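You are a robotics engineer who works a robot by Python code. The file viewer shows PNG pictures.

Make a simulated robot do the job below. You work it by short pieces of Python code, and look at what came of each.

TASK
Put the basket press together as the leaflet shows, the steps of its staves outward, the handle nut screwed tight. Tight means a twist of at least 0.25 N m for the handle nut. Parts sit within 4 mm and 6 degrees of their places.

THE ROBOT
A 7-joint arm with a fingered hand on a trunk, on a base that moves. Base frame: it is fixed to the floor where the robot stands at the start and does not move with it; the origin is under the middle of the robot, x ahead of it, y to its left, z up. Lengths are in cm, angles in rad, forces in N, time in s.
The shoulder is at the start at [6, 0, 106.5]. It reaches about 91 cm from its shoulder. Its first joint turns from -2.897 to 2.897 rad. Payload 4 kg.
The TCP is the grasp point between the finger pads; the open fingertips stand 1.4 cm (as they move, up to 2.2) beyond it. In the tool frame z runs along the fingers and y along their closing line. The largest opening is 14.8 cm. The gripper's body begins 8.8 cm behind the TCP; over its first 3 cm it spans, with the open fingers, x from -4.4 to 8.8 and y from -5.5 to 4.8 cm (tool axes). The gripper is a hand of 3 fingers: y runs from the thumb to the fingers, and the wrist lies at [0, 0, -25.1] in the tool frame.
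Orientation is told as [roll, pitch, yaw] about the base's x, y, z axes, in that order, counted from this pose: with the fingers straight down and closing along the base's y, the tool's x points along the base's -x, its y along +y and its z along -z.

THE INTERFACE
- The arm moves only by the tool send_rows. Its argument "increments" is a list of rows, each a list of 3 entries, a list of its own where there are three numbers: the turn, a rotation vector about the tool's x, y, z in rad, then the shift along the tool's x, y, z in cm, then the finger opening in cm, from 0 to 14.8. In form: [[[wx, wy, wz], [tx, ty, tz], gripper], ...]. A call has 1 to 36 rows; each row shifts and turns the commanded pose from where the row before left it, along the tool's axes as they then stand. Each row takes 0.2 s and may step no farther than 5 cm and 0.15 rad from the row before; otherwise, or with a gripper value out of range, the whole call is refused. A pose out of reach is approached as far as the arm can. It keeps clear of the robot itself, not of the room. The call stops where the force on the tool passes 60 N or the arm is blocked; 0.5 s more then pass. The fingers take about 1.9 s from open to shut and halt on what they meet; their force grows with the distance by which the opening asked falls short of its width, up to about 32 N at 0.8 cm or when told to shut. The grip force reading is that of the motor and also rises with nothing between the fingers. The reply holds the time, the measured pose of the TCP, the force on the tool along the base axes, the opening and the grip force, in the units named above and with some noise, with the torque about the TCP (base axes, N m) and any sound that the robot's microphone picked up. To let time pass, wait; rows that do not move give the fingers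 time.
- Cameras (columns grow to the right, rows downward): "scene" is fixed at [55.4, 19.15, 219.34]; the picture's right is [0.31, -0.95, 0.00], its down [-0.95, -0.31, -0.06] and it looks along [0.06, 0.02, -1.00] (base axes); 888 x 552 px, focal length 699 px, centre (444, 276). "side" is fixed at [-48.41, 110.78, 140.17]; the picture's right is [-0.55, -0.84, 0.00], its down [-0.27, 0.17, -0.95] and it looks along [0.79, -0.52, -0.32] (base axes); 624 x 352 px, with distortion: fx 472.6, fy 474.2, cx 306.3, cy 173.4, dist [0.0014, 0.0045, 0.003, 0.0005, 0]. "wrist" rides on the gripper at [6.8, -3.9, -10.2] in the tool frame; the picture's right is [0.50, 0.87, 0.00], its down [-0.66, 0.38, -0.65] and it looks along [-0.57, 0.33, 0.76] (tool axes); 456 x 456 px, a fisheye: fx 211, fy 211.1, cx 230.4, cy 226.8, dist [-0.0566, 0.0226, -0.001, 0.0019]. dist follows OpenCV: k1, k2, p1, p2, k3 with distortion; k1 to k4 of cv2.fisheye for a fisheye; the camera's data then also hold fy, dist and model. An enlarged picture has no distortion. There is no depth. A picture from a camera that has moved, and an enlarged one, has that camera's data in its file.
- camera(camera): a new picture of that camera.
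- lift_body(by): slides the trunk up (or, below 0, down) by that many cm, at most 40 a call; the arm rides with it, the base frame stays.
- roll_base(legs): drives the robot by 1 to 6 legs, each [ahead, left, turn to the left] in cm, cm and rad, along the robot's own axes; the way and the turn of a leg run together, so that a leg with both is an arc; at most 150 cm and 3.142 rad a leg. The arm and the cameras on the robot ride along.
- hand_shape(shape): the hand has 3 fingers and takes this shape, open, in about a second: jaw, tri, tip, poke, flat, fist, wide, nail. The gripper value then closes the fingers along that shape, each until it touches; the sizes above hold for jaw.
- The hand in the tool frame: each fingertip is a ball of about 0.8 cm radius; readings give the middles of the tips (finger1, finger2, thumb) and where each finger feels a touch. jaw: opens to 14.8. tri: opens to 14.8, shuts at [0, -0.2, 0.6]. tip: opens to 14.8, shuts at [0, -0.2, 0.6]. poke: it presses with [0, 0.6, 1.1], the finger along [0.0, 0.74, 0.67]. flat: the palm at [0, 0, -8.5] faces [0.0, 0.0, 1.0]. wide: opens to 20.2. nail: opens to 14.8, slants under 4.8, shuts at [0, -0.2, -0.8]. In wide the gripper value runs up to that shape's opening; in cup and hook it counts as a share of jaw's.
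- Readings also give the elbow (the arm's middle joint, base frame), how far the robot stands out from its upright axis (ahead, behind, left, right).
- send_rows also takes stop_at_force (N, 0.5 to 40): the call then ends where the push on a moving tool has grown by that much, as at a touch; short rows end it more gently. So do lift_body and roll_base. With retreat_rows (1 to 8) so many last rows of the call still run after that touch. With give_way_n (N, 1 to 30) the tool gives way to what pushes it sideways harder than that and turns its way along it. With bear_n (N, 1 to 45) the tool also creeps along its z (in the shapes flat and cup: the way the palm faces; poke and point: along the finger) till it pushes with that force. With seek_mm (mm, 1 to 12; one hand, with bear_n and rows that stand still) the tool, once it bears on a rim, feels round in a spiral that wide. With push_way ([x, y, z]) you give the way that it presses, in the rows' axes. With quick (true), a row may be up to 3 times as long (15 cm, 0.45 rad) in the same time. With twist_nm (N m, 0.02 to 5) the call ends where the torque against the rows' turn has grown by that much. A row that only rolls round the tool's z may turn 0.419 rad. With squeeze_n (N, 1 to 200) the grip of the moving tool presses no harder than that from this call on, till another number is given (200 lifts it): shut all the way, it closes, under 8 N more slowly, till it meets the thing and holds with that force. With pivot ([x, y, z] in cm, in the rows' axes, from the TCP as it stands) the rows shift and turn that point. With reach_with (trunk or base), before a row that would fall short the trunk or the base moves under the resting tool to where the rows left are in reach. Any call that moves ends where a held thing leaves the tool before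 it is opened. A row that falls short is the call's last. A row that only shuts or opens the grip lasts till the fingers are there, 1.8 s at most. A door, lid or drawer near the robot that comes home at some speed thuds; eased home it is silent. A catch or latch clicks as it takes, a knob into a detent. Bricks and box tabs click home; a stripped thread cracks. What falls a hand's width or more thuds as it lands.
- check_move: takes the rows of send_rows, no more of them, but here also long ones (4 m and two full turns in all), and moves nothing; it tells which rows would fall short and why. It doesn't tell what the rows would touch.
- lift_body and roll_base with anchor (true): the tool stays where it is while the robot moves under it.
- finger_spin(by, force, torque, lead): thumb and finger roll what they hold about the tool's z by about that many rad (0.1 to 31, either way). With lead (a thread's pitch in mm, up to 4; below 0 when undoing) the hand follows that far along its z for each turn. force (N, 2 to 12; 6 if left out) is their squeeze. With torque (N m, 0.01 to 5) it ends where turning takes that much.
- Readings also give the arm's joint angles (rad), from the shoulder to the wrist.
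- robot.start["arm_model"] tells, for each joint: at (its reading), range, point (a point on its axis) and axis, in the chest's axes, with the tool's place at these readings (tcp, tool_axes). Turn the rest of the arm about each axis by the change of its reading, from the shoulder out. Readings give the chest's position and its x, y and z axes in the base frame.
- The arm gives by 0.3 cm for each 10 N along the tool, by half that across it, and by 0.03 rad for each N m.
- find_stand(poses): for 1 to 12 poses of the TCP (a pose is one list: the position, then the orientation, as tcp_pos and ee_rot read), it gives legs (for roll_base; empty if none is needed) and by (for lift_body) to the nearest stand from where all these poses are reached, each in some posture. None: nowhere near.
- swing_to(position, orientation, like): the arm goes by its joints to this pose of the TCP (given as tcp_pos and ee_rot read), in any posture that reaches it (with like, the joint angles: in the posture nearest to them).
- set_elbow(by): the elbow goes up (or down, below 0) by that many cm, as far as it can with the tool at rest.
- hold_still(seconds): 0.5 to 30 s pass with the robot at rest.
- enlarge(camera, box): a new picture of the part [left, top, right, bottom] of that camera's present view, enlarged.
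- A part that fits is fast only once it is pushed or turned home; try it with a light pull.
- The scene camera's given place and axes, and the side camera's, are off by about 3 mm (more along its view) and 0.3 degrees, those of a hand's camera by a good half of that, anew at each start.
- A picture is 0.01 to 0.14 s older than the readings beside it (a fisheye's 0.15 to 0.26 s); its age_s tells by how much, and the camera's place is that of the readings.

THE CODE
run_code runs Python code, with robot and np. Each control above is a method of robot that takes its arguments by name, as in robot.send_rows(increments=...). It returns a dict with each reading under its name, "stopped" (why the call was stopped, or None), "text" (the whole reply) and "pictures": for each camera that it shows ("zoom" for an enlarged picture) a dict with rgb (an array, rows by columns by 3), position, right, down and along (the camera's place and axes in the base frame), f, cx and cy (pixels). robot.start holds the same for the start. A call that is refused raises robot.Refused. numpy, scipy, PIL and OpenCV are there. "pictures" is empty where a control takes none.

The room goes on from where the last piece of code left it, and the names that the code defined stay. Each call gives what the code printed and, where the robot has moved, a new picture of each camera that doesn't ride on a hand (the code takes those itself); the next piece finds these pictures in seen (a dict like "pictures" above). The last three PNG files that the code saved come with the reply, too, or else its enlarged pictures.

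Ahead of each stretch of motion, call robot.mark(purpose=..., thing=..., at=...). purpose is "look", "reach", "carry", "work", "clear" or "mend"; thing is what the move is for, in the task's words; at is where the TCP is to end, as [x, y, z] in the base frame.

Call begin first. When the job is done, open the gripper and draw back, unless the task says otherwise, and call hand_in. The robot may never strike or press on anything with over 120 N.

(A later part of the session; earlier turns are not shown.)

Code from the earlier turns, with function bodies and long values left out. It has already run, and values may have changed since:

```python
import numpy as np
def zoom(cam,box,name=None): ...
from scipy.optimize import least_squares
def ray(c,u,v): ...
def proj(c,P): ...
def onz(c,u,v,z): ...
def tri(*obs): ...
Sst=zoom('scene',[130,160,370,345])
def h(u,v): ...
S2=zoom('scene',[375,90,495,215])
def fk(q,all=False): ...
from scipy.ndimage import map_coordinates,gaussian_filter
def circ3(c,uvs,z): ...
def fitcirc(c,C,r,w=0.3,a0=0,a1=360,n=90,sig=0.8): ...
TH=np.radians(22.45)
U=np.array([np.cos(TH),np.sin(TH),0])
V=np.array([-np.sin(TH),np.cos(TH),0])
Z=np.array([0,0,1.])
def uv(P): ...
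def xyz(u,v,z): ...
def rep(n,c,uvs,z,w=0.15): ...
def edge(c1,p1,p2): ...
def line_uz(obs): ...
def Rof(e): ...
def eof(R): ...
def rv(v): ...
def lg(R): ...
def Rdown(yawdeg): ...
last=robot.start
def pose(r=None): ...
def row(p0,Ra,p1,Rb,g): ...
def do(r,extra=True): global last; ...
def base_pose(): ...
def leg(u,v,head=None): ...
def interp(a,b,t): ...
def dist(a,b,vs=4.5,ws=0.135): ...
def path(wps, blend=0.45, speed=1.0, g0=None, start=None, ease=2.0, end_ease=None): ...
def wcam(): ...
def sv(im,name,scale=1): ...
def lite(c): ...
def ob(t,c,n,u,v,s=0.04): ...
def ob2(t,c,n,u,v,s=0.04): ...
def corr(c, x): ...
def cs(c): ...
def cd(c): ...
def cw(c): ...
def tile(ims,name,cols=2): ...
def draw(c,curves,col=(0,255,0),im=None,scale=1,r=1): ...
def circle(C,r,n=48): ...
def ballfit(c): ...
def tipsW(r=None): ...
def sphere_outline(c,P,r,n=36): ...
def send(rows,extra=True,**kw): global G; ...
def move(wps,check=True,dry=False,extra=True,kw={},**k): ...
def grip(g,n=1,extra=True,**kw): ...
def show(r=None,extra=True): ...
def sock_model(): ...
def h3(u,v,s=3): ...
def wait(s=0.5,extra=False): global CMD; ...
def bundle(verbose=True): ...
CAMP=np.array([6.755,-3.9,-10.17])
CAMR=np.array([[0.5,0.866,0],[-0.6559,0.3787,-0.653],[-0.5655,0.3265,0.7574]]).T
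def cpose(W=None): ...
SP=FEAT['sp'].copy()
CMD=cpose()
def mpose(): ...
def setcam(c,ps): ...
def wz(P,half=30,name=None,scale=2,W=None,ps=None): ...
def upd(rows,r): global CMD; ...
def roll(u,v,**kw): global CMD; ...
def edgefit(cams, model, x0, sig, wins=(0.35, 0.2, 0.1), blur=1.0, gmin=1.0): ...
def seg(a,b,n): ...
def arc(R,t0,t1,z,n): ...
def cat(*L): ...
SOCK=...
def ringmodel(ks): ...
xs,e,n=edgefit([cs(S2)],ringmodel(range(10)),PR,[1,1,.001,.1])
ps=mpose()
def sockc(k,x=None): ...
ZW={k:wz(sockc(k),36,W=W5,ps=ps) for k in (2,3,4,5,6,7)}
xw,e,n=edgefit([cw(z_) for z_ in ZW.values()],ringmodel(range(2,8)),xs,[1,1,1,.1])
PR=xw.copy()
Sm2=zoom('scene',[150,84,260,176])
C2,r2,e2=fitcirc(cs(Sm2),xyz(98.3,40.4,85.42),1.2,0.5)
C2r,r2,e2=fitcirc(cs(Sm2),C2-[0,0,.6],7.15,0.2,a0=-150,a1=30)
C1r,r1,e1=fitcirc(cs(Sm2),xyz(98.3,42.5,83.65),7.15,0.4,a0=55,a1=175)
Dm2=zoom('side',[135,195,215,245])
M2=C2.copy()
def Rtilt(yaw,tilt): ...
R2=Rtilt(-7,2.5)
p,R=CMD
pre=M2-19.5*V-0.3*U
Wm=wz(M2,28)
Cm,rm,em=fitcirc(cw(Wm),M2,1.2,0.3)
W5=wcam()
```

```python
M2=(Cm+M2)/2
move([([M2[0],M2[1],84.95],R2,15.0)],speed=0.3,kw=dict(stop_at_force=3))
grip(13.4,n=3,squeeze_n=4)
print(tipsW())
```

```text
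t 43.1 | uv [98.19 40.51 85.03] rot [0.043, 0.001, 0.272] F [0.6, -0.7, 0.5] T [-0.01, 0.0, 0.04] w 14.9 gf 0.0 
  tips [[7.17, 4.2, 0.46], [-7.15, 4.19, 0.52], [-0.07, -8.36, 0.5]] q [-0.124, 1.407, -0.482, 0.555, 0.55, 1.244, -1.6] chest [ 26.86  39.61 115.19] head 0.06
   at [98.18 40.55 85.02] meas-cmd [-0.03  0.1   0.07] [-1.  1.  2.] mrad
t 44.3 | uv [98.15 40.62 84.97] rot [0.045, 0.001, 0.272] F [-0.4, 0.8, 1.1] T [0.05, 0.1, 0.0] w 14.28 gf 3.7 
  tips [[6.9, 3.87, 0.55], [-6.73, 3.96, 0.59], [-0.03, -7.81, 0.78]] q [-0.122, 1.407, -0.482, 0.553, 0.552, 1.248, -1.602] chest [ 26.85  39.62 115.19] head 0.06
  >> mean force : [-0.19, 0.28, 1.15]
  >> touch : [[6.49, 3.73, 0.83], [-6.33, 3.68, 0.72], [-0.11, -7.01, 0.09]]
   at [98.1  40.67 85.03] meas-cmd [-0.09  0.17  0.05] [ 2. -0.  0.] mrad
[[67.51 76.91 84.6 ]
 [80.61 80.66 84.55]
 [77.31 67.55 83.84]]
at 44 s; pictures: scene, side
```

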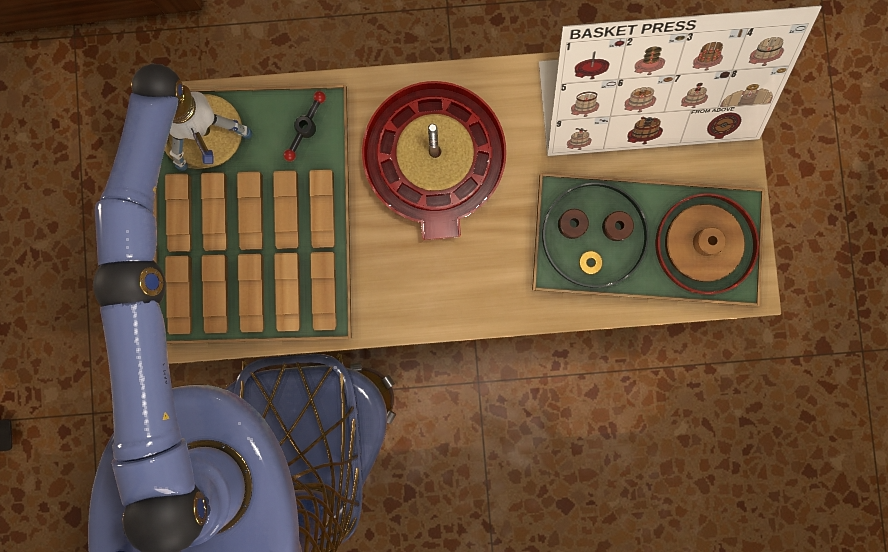

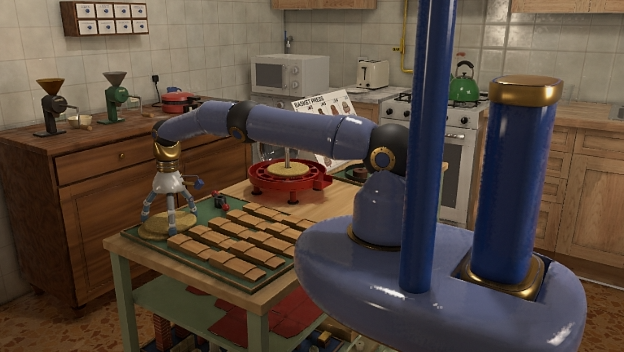

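```python
robot.mark(purpose='carry',thing='second mat',at=[SP[0],SP[1],98.7])
p,R=CMD
move([(p+[0,0,2.5],R,13.4)],speed=0.25)
Dh2=zoom('side',[135,180,215,242]);sv(Dh2['rgb'],'a.png',2)
```

```text
t 45.6 | uv [98.14 40.5  87.45] rot [0.041, 0.001, 0.27] F [0.6, -0.7, -1.6] T [0.02, 0.04, 0.01] w 14.28 gf 4.1 
  tips [[6.67, 3.88, 0.7], [-6.73, 3.96, 0.59], [-0.03, -7.81, 0.78]] q [-0.131, 1.353, -0.482, 0.593, 0.539, 1.265, -1.607] chest [ 26.87  39.61 115.19] head 0.06
  >> touch : [[6.25, 3.48, 0.41], [-6.22, 3.62, 0.35], [-0.08, -7.04, 0.1]]
   at [98.15 40.46 87.53] meas-cmd [ 0.01 -0.13  0.02] [-2. -0. -1.] mrad
at 46 s; pictures: scene, side, a.png
```

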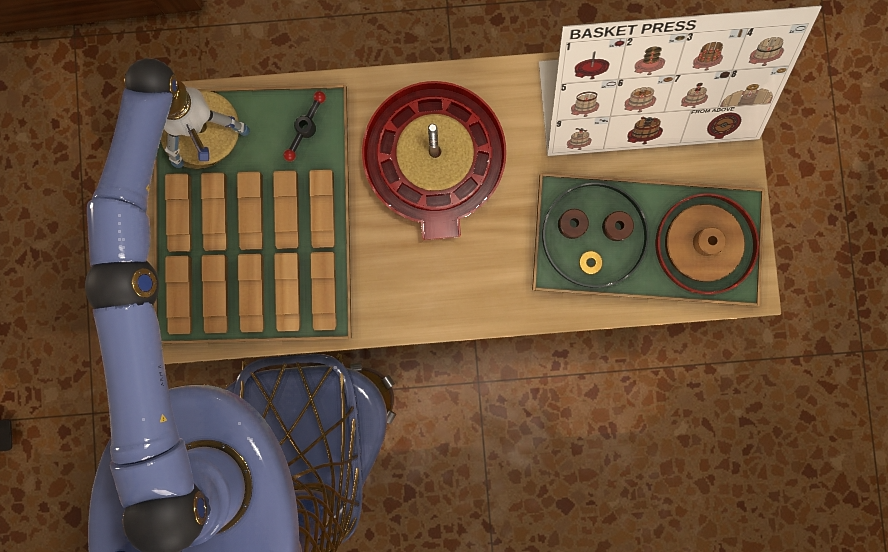

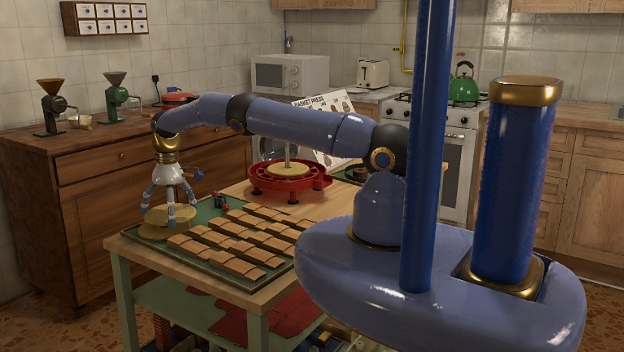

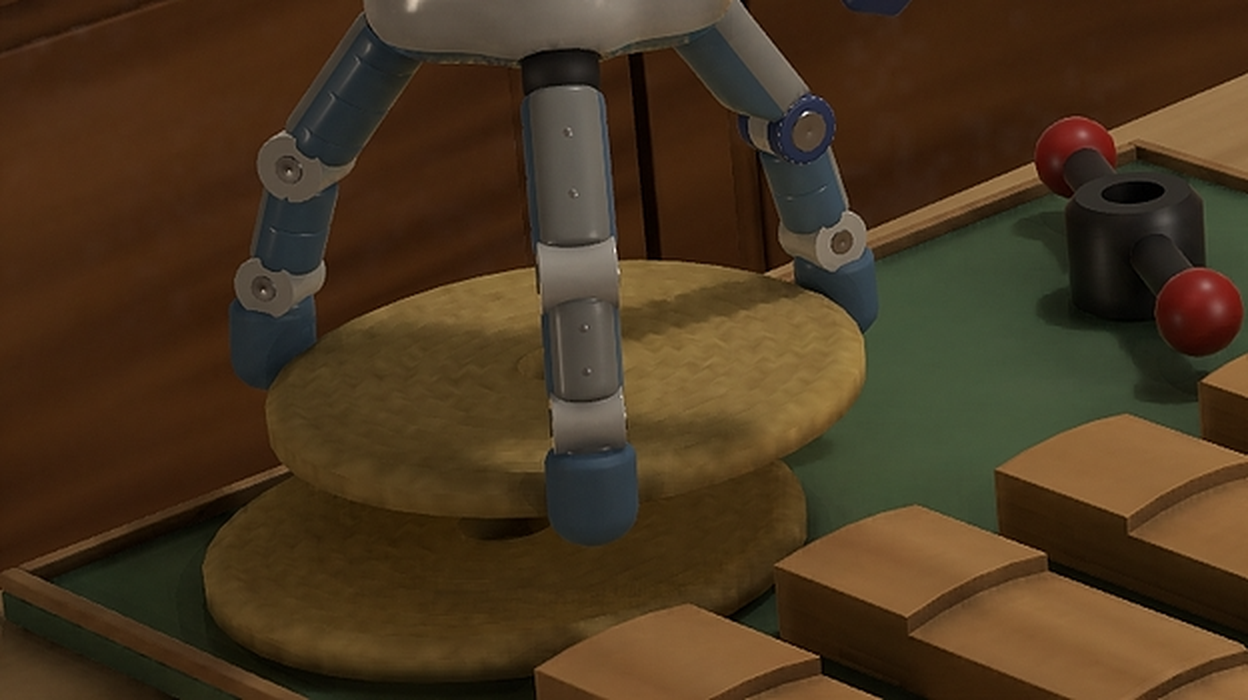

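```python
SPX=xyz(89.36,-3.47,106.52)
def mat_to_spindle(Rm,vb,squeeze_g=13.4):
    global Cm
    v0=uv(np.array(last['chest position']))[1]
    tg=SPX+(v0-vb)*V;tg[2]=108.8
    move([(tg,Rm,squeeze_g)],speed=0.7,ease=3,extra=False)
    if last['stopped']: return
    roll(26.9,vb);wait(0.6)
    p,R=mpose();tz=np.mean([t[2] for t in last['touch']])
    Wm=wz(p,26,ps=(p,R));Cm,rm,em=fitcirc(cw(Wm),p+[0,0,0.6-tz],1.2,0.35);print('hole',uv(Cm),rm,em,'tool',R.T@(Cm-p))
    tg=SPX-(Cm-p);R=CMD[1]
    move([([tg[0],tg[1],108.0],R,squeeze_g),([tg[0],tg[1],105.3],R,squeeze_g)],speed=0.3,kw=dict(stop_at_force=2.5),extra=False)
    if not last['stopped']: move([([tg[0],tg[1],98.75],R,squeeze_g)],speed=0.4,extra=False)
mat_to_spindle(Rtilt(-7,1.6),20.0)
Dh2=zoom('side',[250,110,330,200]);sv(Dh2['rgb'],'b.png',1.5)
```

```text
t 48.8 | uv [ 89.26  16.3  108.7 ] rot [0.03, 0.004, 0.272] F [-0.6, 0.1, -0.9] T [0.0, 0.04, 0.02] w 14.23 gf 4.2 
  >> touch : [[6.25, 3.43, 0.38], [-6.2, 3.68, 0.31], [-0.08, -7.06, 0.14]]
   at [ 89.26  16.33 108.77] meas-cmd [-0.1   0.19 -0.03] [3. 2. 2.] mrad
t 50.9 | uv [ 89.18  -3.74 108.83] rot [0.029, 0.002, 0.265] F [-0.3, 0.4, -0.8] T [0.0, 0.02, -0.02] w 14.21 gf 4.1 
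  tips [[6.71, 3.87, 0.51], [-6.7, 3.84, 0.66], [-0.11, -7.81, 0.61]] q [0.211, 0.958, -0.543, 0.735, 0.461, 1.545, -2.014] chest [ 26.87  20.01 114.97] head -0.3
  >> touch : [[6.32, 3.45, 0.43], [-6.21, 3.62, 0.51], [-0.1, -7.27, 0.12]]
t 51.5 | uv [ 89.18  -3.72 108.83] rot [0.029, 0.002, 0.265] F [0.9, 0.2, -0.7] T [-0.02, 0.0, 0.03] w 14.27 gf 4.2 
  >> mean force : [0.13, 0.34, -0.31]
  >> touch : [[6.35, 3.4, 0.31], [-6.12, 3.56, 0.51], [-0.03, -7.28, 0.09]]
hole [ 89.05  -3.77 109.09] 1.186 0.009 tool [ 0.16 -0.03 -0.3 ]
t 53.5 | uv [ 89.5   -3.32 105.27] rot [0.029, 0.004, 0.265] F [-1.3, -0.4, -1.7] T [-0.01, 0.02, 0.03] w 14.21 gf 4.1 
  >> touch : [[6.21, 3.42, 0.37], [-6.14, 3.68, 0.53], [-0.11, -7.15, 0.12]]
   at [ 89.53  -3.39 105.29] meas-cmd [ 0.01  0.06 -0.01] [0. 1. 0.] mrad
t 55.8 | uv [89.4  -3.47 98.77] rot [0.029, 0.002, 0.265] F [0.2, 0.2, 0.2] T [0.03, 0.02, -0.03] w 14.19 gf 3.6 
  >> touch : [[6.17, 3.54, 0.43], [-6.2, 3.61, 0.57], [-0.18, -7.31, 0.11]]
   at [89.42 -3.48 98.77] meas-cmd [-0.1  -0.03  0.02] [ 1. -0. -0.] mrad
at 56 s; pictures: scene, side, b.png
```

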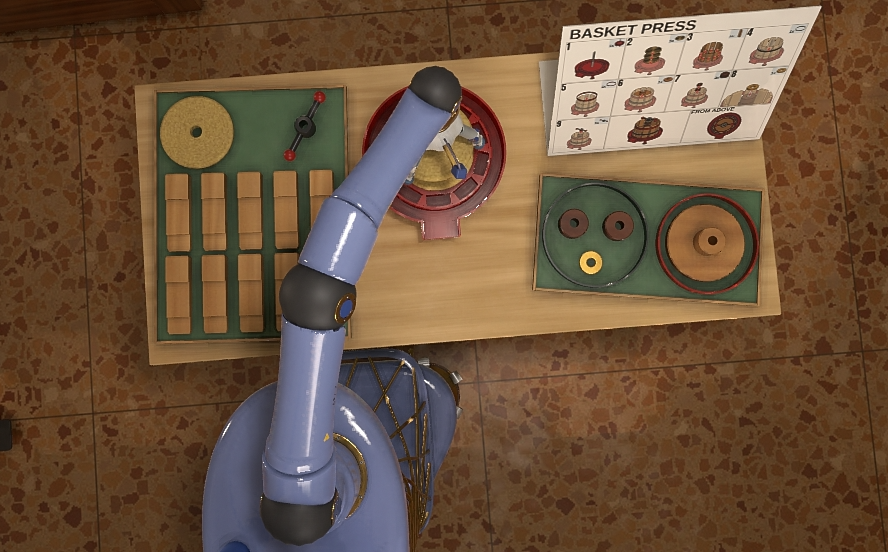

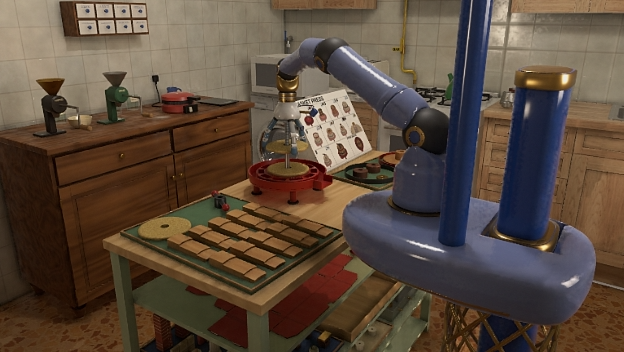

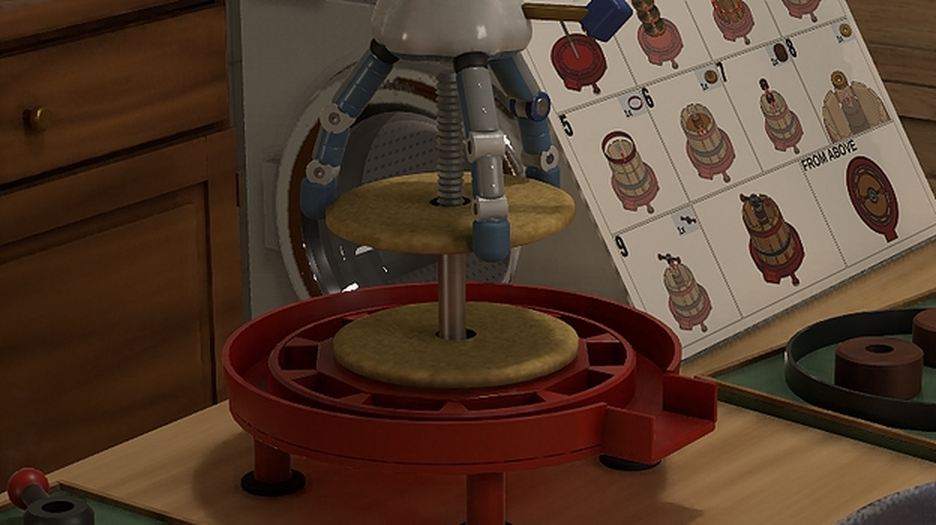

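```python
robot.mark(purpose='clear',thing='second mat',at=[SPX[0],SPX[1],110])
grip(15.6,n=4,extra=False)
Dh2=zoom('side',[250,140,330,200]);sv(Dh2['rgb'],'b.png',1.2)
Sm2=zoom('scene',[150,84,260,190]);c=cs(Sm2)
M1,r1,e1=fitcirc(c,xyz(98.36,42.8,84.2),1.2,0.4);print(uv(M1),r1,e1)
# stave model: local x from foot (0) to top (15), y across, z up from the flat face
def stave_edges():
    L=[]
    for s in (1,-1): L+=[seg([0.5,2.2*s,1.85],[4.6,2.2*s,1.85],6),seg([5.2,2.2*s,1.42],[11.4,2.2*s,1.42],8)]
    y=np.linspace(-2,2,8)
    for x,R_,zc in ((4.8,10.2,2.1),(11.7,9.8,1.67)):
        L.append((np.c_[0*y+x,y,zc-R_+np.sqrt(R_**2-y*y)],np.tile([0,1.,0],(8,1))))
    return cat(*L)
SE=stave_edges()
def lying(x):
    Rk=rv(Z*x[3]);return SE[0]@Rk.T+x[:3],SE[1]@Rk.T
SstA=zoom('scene',[155,165,265,255]);SstB=zoom('scene',[255,163,345,253]);SstC=zoom('scene',[155,248,265,340]);SstD=zoom('scene',[255,246,345,338])
g={'B5':(227,118),'B4':(334,115),'B3':(441,112),'B2':(549,109),'B1':(657,106),'F5':(227,363),'F4':(334,361),'F3':(443,358),'F2':(552,354),'F1':(661,351)}
ST={}
for n_,px in g.items():
    yaw=np.radians(199.3);P=onz(cs(Sst),*px,85.1);x0=np.r_[P[:2]-4.8*np.array([np.cos(yaw),np.sin(yaw)]),83.0,yaw]
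    x,e,n=edgefit([cs(s) for s in (SstA,SstB,SstC,SstD)],lying,x0,[1,1,.001,.1],wins=(.25,.15,.08));ST[n_]=x
    print(n_,uv(x[:3]),round(np.degrees(x[3]-TH),2),e,n)
im=draw(c,[lying(ST[k])[0] for k in ST]+[circle(M1-[0,0,.6],8.3,36)],scale=1.5);sv(im,'a.png')
```

```text
t 57.9 | uv [89.4  -3.47 98.78] rot [0.029, 0.002, 0.265] F [0.0, 0.3, 0.5] T [0.0, 0.0, -0.02] w 15.26 gf 0.2 
  >> mean force : [0.08, -0.14, 0.1]
   at [89.42 -3.48 98.78] meas-cmd [-0.05 -0.01  0.02] [ 0. -0. -0.] mrad
[98.3  42.75 84.2 ] 1.194 0.002
B5 [89.93 46.78 83.  ] 177.12 0.004 44
B4 [89.58 39.78 83.  ] 177.11 0.007 44
B3 [89.23 32.76 83.  ] 177.12 0.005 88
B2 [88.88 25.76 83.  ] 177.15 0.003 64
B1 [88.47 18.75 83.  ] 177.09 0.002 30
F5 [73.92 47.6  83.  ] 177.12 0.004 44
F4 [73.57 40.59 83.  ] 177.12 0.008 44
F3 [73.22 33.58 83.  ] 177.15 0.004 88
F2 [72.86 26.58 83.  ] 177.09 0.003 47
F1 [72.51 19.39 83.  ] 177.85 0.017 23
at 58 s; pictures: scene, side, b.png, a.png
```

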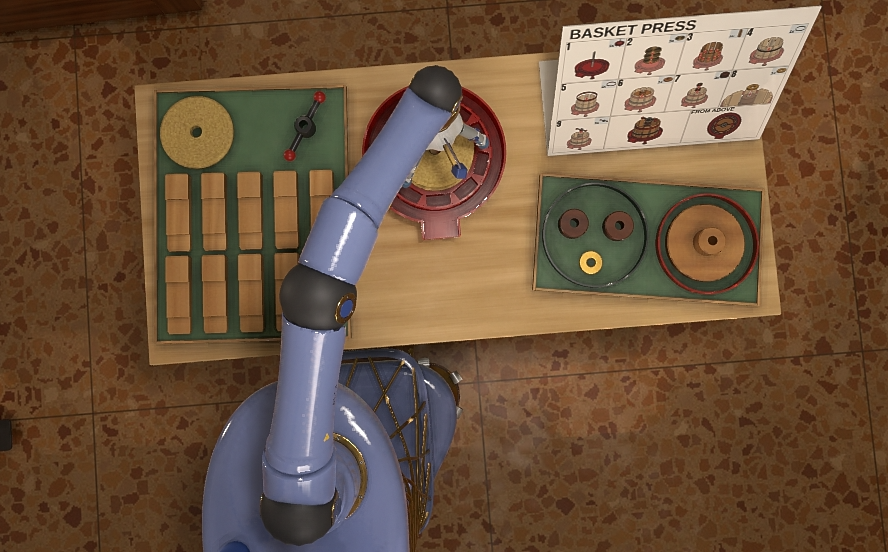

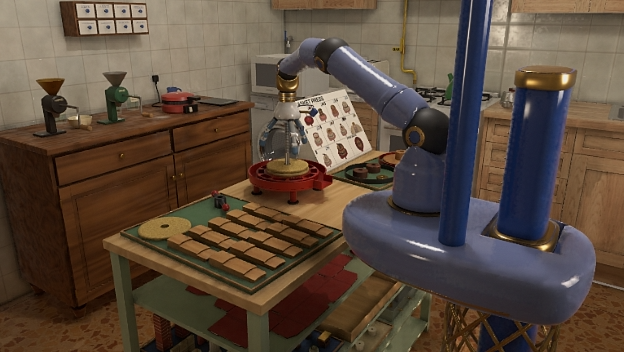

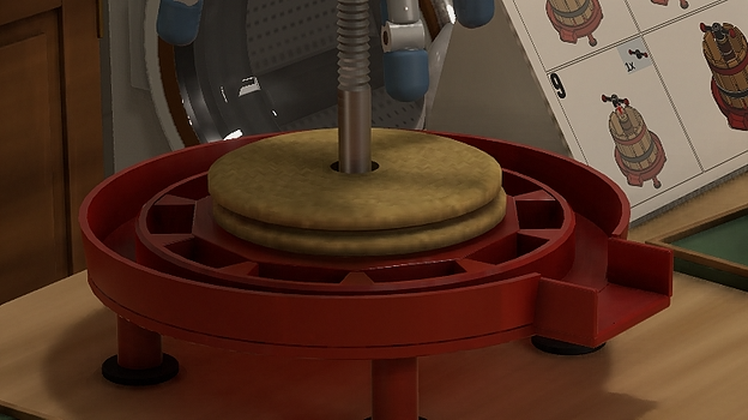

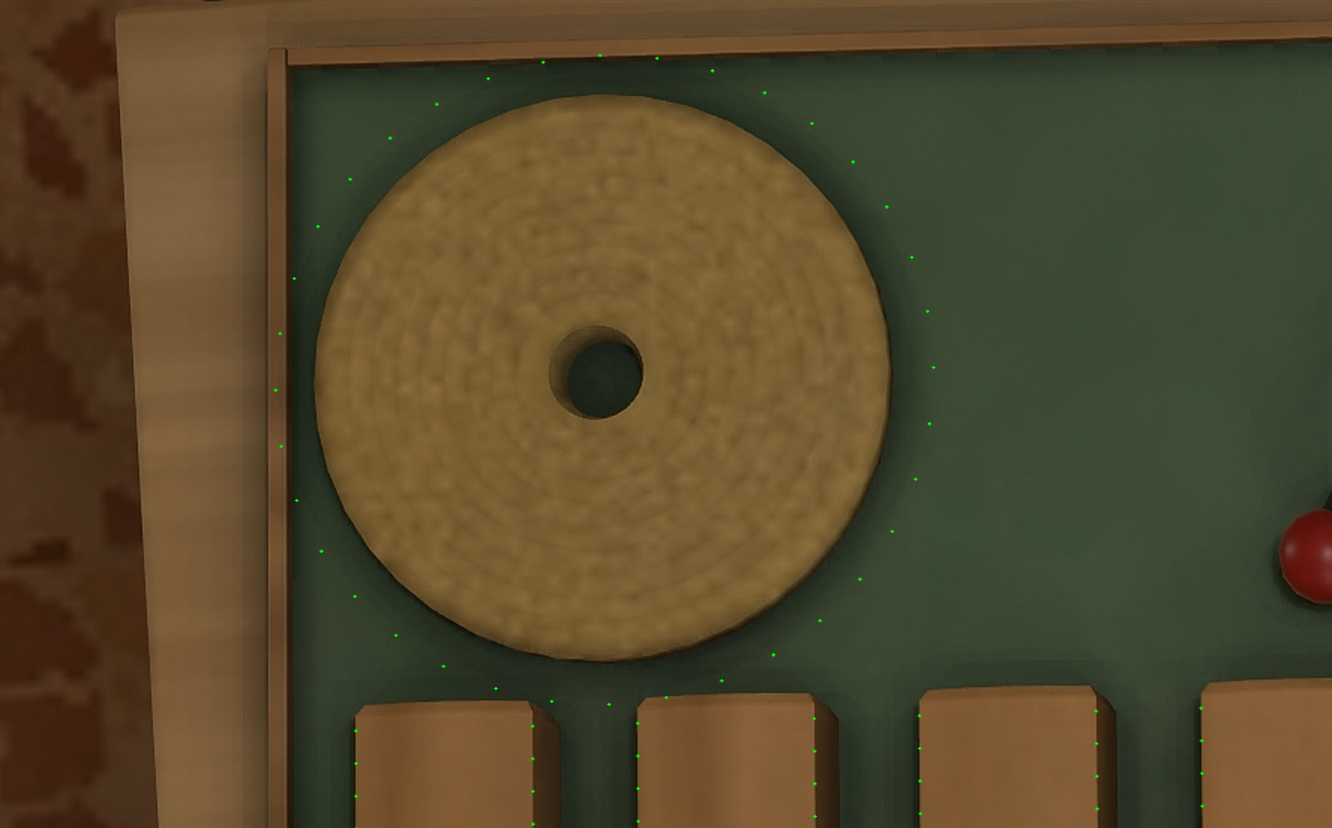

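```python
ST['F1']=np.r_[xyz(72.51,19.57,83.0),ST['F2'][3]];ST['B1']=np.r_[xyz(88.52,18.77,83.0),ST['B2'][3]]
robot.mark(purpose='reach',thing='third mat',at=[M1[0],M1[1],84.3])
R1=Rdown(-2)
p,R=CMD
pre=M1-21.5*V-0.3*U;pre[2]=91
move([([p[0],p[1],111.0],R,15.3,0.3),(xyz(90.5,6,110),R,15.1),(pre,R1,14.9)],speed=0.9,extra=False)
roll(26.95,41.5)
move([([M1[0],M1[1],86.8],R1,14.9)],speed=0.5)
wait(0.5)
Wm=wz(M1,28);Cm,rm,em=fitcirc(cw(Wm),M1,1.2,0.3);print(uv(Cm),rm,em,uv(M1))
M1=(M1+Cm)/2
move([([M1[0],M1[1],84.0],R1,14.9)],speed=0.2,kw=dict(stop_at_force=3))
print(tipsW())
W5=wcam();sv(W5['rgb'],'a.png',1.5)
```

```text
t 61.1 | uv [98.06 21.24 90.94] rot [-0.001, 0.005, 0.352] F [0.4, -0.5, 0.0] T [0.03, 0.0, 0.02] w 14.77 gf 0.0 
   at [98.14 21.25 90.99] meas-cmd [ 0.13 -0.01 -0.01] [-0.  3. -5.] mrad
t 63.2 | uv [98.26 42.72 90.87] rot [-0.001, 0.003, 0.359] F [0.0, -0.3, 0.0] T [0.0, -0.01, 0.05] w 14.77 gf 0.0 
  tips [[7.14, 4.21, 0.52], [-7.2, 4.19, 0.47], [0.08, -8.27, 0.54]] q [-0.148, 1.306, -0.469, 0.569, 0.466, 1.328, -1.642] chest [ 26.78  41.19 115.06] head 0.05
t 64.8 | uv [98.19 42.84 86.91] rot [-0.001, 0.003, 0.359] F [-0.6, 0.5, 0.1] T [0.02, 0.02, 0.02] w 14.77 gf 0.1 
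  tips [[7.14, 4.21, 0.52], [-7.2, 4.19, 0.47], [0.08, -8.27, 0.54]] q [-0.141, 1.372, -0.454, 0.552, 0.466, 1.276, -1.637] chest [ 26.94  41.09 114.97] head 0.05
   at [98.18 42.79 86.98] meas-cmd [-0.12  0.04  0.18] [-1.  3.  2.] mrad
t 65.3 | uv [98.19 42.84 86.91] rot [-0.001, 0.003, 0.359] F [-0.4, 0.1, -0.2] T [-0.01, 0.01, -0.02] w 14.77 gf 0.1 
  >> mean force : [0.18, -0.06, 0.54]
[98.15 42.7  84.2 ] 1.193 0.001 [98.3  42.75 84.2 ]
t 67.1 | uv [98.18 42.71 84.17] rot [-0.001, 0.003, 0.359] F [-0.5, -1.0, 0.3] T [0.0, 0.01, 0.02] w 14.77 gf 0.1 
  tips [[7.14, 4.21, 0.52], [-7.2, 4.19, 0.47], [0.08, -8.27, 0.54]] q [-0.131, 1.435, -0.443, 0.51, 0.464, 1.251, -1.628] chest [ 26.94  41.09 114.97] head 0.05
   at [98.21 42.7  84.08] meas-cmd [-0.02 -0.03  0.08] [-1.  3.  2.] mrad
[[66.26 78.4  83.67]
 [79.7  83.42 83.67]
 [77.26 69.2  83.64]]
at 67 s; pictures: scene, side, a.png
```

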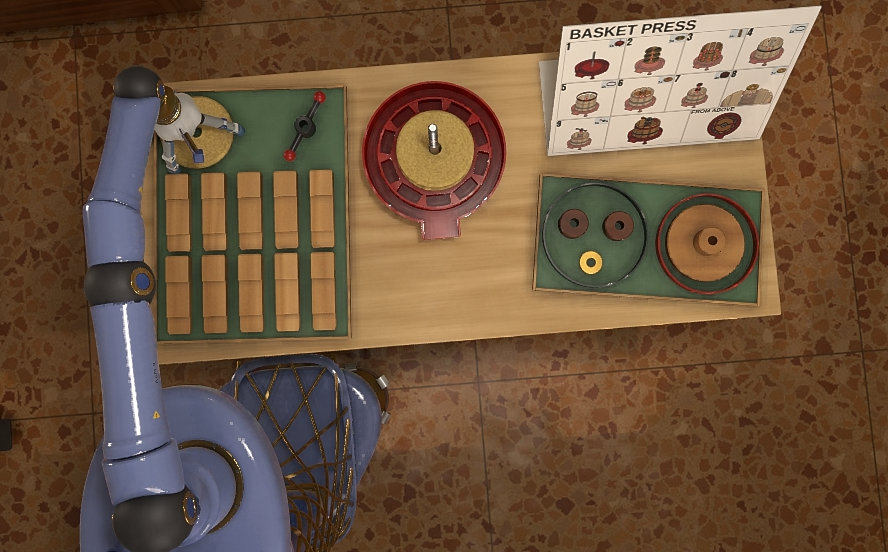

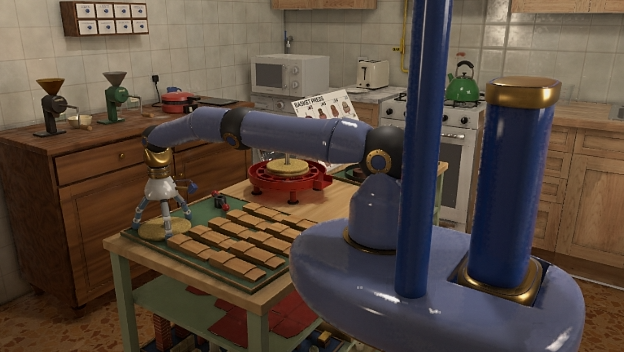

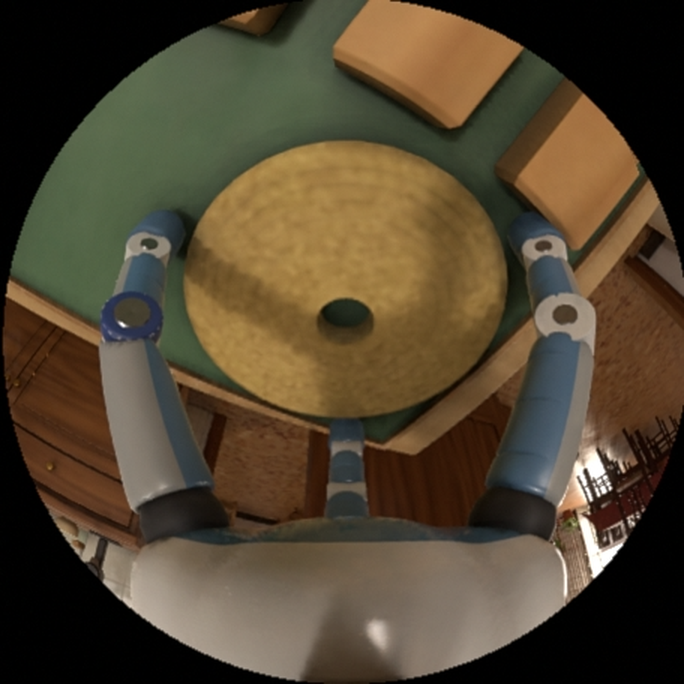

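```python
move([([M1[0],M1[1],83.3],R1,14.9)],speed=0.08,kw=dict(stop_at_force=2.5))
print(tipsW())
if last['stopped']:
    grip(13.4,n=3,squeeze_n=4);print(tipsW())
```

```text
t 68.2 | uv [98.23 42.74 84.14] rot [-0.001, 0.001, 0.359] F [0.0, 0.3, 2.3] T [0.02, 0.01, -0.01] w 14.81 gf 0.1 | STOP: stopped in row 3: the force on the tool changed by as much as was asked; the commanded pose now lies on the row's line, as far along as the tool got
  tips [[7.16, 4.05, 0.63], [-7.21, 4.2, 0.58], [-0.08, -8.26, 0.62]] q [-0.129, 1.438, -0.442, 0.501, 0.463, 1.253, -1.625] chest [ 26.92  41.08 114.97] head 0.05
  >> touch : [[7.24, 4.12, 1.27], [-7.24, 4.17, 1.26], [0.05, -8.33, 1.29]]
[[66.34 78.29 83.51]
 [79.74 83.47 83.55]
 [77.45 69.3  83.53]]
t 69.3 | uv [98.15 42.77 84.18] rot [0.001, 0.004, 0.36] F [0.2, -0.1, 2.6] T [0.04, 0.0, -0.03] w 14.09 gf 4.5 
  tips [[6.69, 3.87, 0.59], [-6.79, 3.9, 0.57], [-0.04, -7.9, 0.58]] q [-0.133, 1.431, -0.442, 0.513, 0.463, 1.248, -1.628] chest [ 26.92  41.08 114.97] head 0.05
  >> mean force : [-0.03, 0.08, 2.83]
  >> touch : [[6.33, 3.82, 0.7], [-6.47, 3.57, 0.64], [0.03, -7.39, 0.64]]
   at [98.17 42.74 84.18] meas-cmd [-0.09  0.01  0.13] [1. 1. 0.] mrad
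[[66.75 78.27 83.62]
 [79.36 83.05 83.59]
 [77.2  69.63 83.59]]
at 69 s; pictures: scene, side
```

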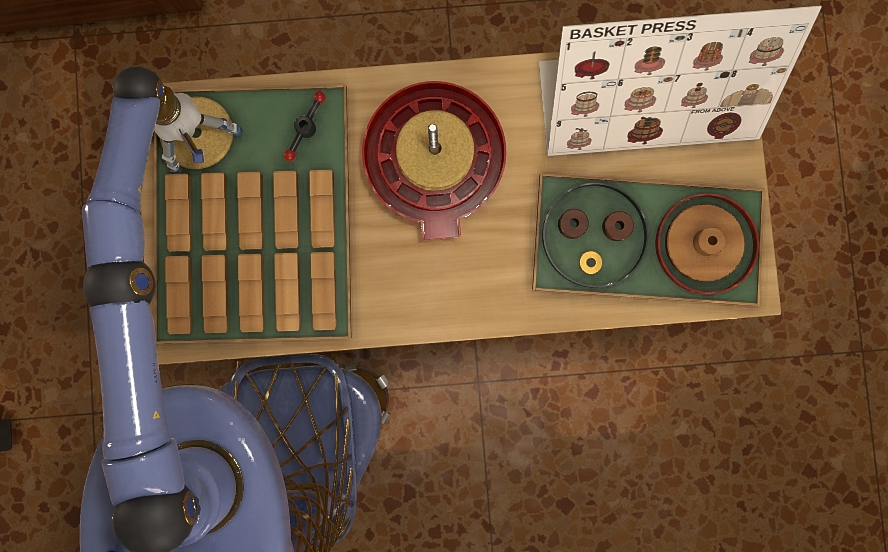

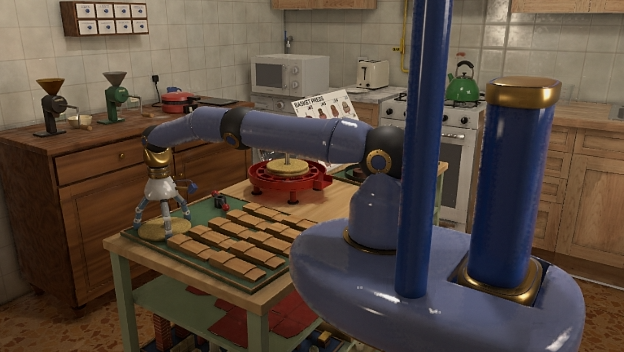

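```python
robot.mark(purpose='carry',thing='third mat',at=[SPX[0],SPX[1],98.7])
p,R=CMD
move([(p+[0,0,2.8],R,13.4)],speed=0.2)
Dh2=zoom('side',[130,185,210,245]);sv(Dh2['rgb'],'a.png',2)
```

```text
t 70.9 | uv [98.29 42.83 86.75] rot [0.0, 0.003, 0.356] F [-0.3, 0.1, -1.5] T [0.0, 0.04, 0.01] w 14.02 gf 3.6 
  tips [[6.69, 3.87, 0.59], [-6.7, 3.94, 0.5], [-0.04, -7.8, 0.66]] q [-0.138, 1.379, -0.44, 0.538, 0.452, 1.278, -1.63] chest [ 26.95  41.09 114.97] head 0.05
  >> touch : [[6.14, 3.71, 0.42], [-6.38, 3.51, 0.45], [0.09, -7.3, 0.54]]
   at [98.32 42.86 86.79] meas-cmd [ 0.11  0.13 -0.12] [ 0.  0. -2.] mrad
at 71 s; pictures: scene, side, a.png
```

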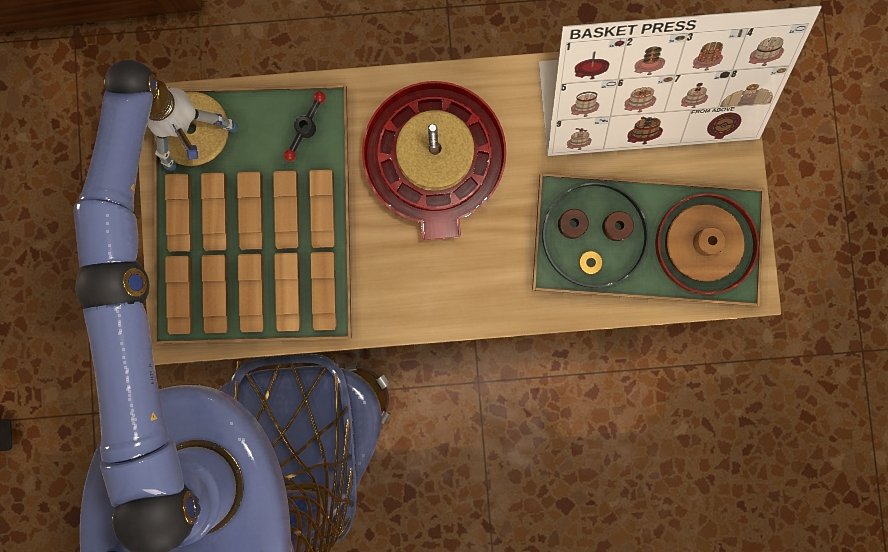

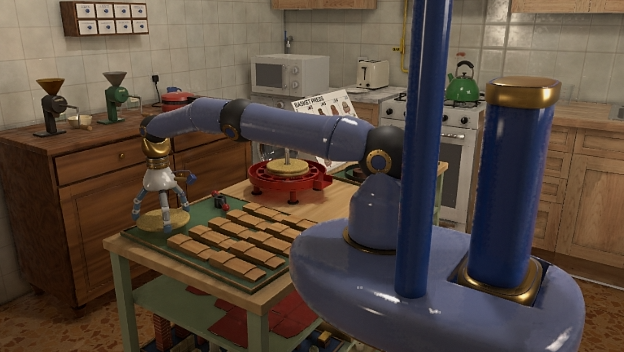

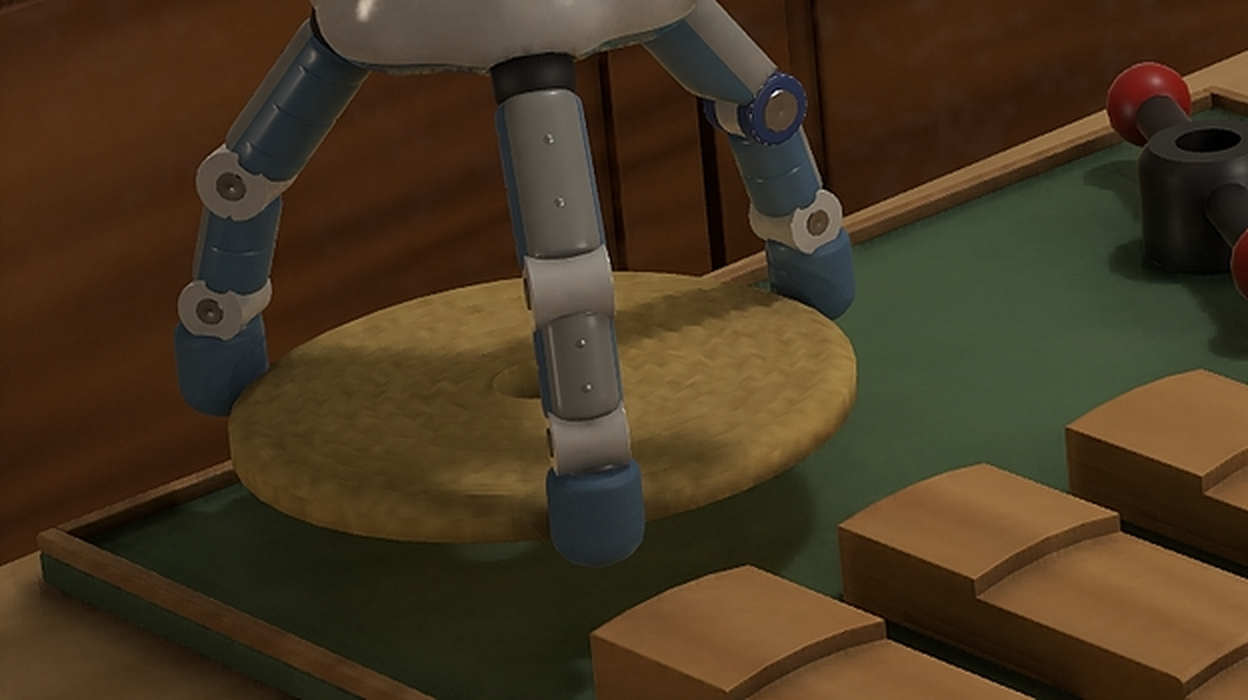

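```python
mat_to_spindle(Rdown(-2),5.0)
Dh2=zoom('side',[250,110,330,200]);sv(Dh2['rgb'],'b.png',1.5)
```

```text
t 73.4 | uv [ 89.18  32.53 108.59] rot [0.002, -0.002, 0.358] F [-0.2, -0.3, -0.9] T [0.02, 0.0, 0.01] w 14.03 gf 3.6 
  >> touch : [[6.12, 3.67, 0.51], [-6.43, 3.48, 0.41], [0.13, -7.35, 0.53]]
   at [ 89.24  32.52 108.61] meas-cmd [-0.12 -0.1  -0.19] [ 2. -2.  1.] mrad
t 76.3 | uv [ 89.07  -3.9  108.56] rot [0.001, -0.001, 0.352] F [0.3, -0.9, -0.7] T [-0.02, 0.01, 0.0] w 14.03 gf 3.7 
  tips [[6.69, 3.87, 0.59], [-6.77, 3.84, 0.62], [-0.04, -7.8, 0.66]] q [-0.119, 0.761, -0.513, 1.108, 0.356, 1.356, -1.885] chest [ 26.83   4.78 114.92] head -0.21
  >> touch : [[6.13, 3.7, 0.53], [-6.37, 3.54, 0.39], [0.11, -7.35, 0.54]]
t 76.9 | uv [ 89.06  -3.84 108.57] rot [0.001, -0.001, 0.354] F [1.1, 0.4, -1.3] T [0.0, 0.02, -0.02] w 14.03 gf 3.5 
  >> mean force : [-0.11, 0.18, -0.71]
  >> touch : [[6.09, 3.7, 0.52], [-6.49, 3.5, 0.39], [0.09, -7.3, 0.44]]
hole [ 88.9   -3.98 108.65] 1.192 0.002 tool [ 0.15 -0.06 -0.15]
t 78.8 | uv [ 89.53  -3.45 105.3 ] rot [0.001, -0.001, 0.353] F [0.0, -0.1, -0.4] T [-0.01, -0.01, 0.04] w 13.95 gf 3.7 
  >> touch : [[6.22, 3.69, 0.5], [-6.35, 3.51, 0.53], [0.15, -7.17, 0.49]]
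   at [ 89.47  -3.39 105.35] meas-cmd [-0.04  0.03  0.05] [ 0. -0.  0.] mrad
t 81.0 | uv [89.4  -3.44 98.85] rot [0.001, -0.001, 0.353] F [-0.5, -0.6, -0.5] T [-0.02, 0.03, -0.02] w 14.04 gf 3.9 
  >> touch : [[6.17, 3.78, 0.53], [-6.4, 3.47, 0.49], [0.18, -7.3, 0.47]]
   at [89.35 -3.48 98.89] meas-cmd [-0.17 -0.06  0.14] [1. 0. 1.] mrad
at 81 s; pictures: scene, side, b.png
```

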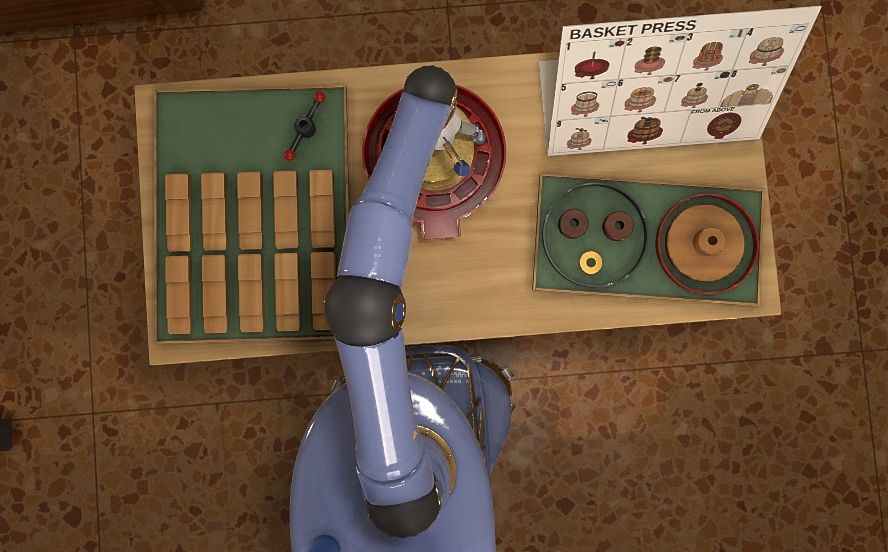

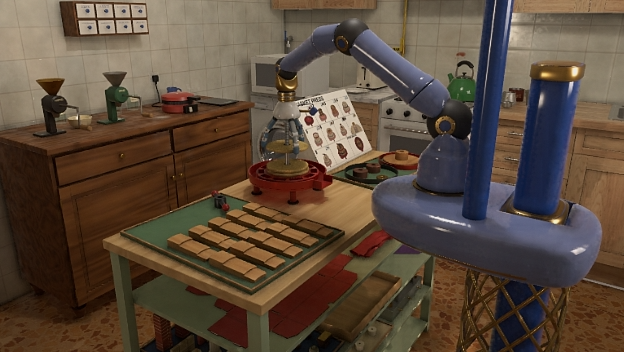

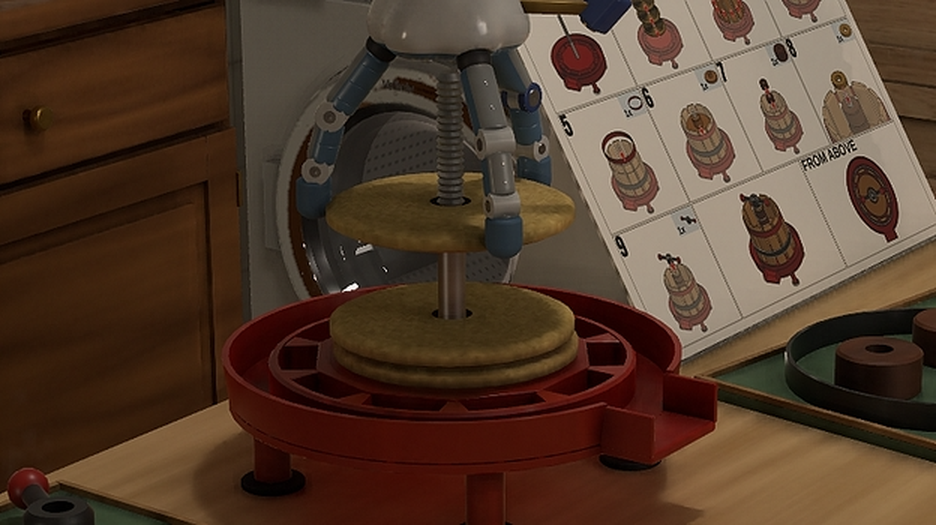

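```python
robot.mark(purpose='clear',thing='third mat',at=[SPX[0],SPX[1],110])
grip(15.4,n=4,extra=False)
ps=mpose();W5=wcam()
ZW={k:wz(sockc(k),36,W=W5,ps=ps) for k in (3,4,5,6)}
xw,e,n=edgefit([cw(z_) for z_ in ZW.values()],ringmodel(range(3,7)),PR,[1,1,1,.1]);print('wrist',uv(xw[:3]),np.degrees(xw[3]),e,n)
for k in ZW: ob('wrist',ZW[k],f's{k}',*proj(cw(ZW[k]),sockc(k,xw))[0],.02)
Wm=wz([SPX[0],SPX[1],93.1],32,W=W5,ps=ps);Cm,rm,em=fitcirc(cw(Wm),[SPX[0],SPX[1],xw[2]+3.6],1.2,0.35,a0=150,a1=330);print('top mat hole',uv(Cm),rm,em,uv(Cm-xw[:3]))
Dh2=zoom('side',[268,152,308,184]);sv(Dh2['rgb'],'b.png',2)
tile([draw(cw(Wm),[circle(Cm,rm,30)]),ZW[4]['rgb']],'a.png')
```

```text
t 83.0 | uv [89.42 -3.45 98.83] rot [0.002, -0.001, 0.355] F [-0.1, 0.5, -0.6] T [-0.01, 0.03, 0.01] w 15.23 gf 0.1 
  >> mean force : [0.0, 0.03, -0.38]
   at [89.36 -3.48 98.86] meas-cmd [-0.07 -0.04  0.04] [1. 0. 1.] mrad
wrist [89.3  -3.53 89.45] 23.11366722241034 0.013 299
top mat hole [89.36 -3.43 93.05] 1.208 0.0 [0.05 0.09 3.6 ]
at 83 s; pictures: scene, side, b.png, a.png
```

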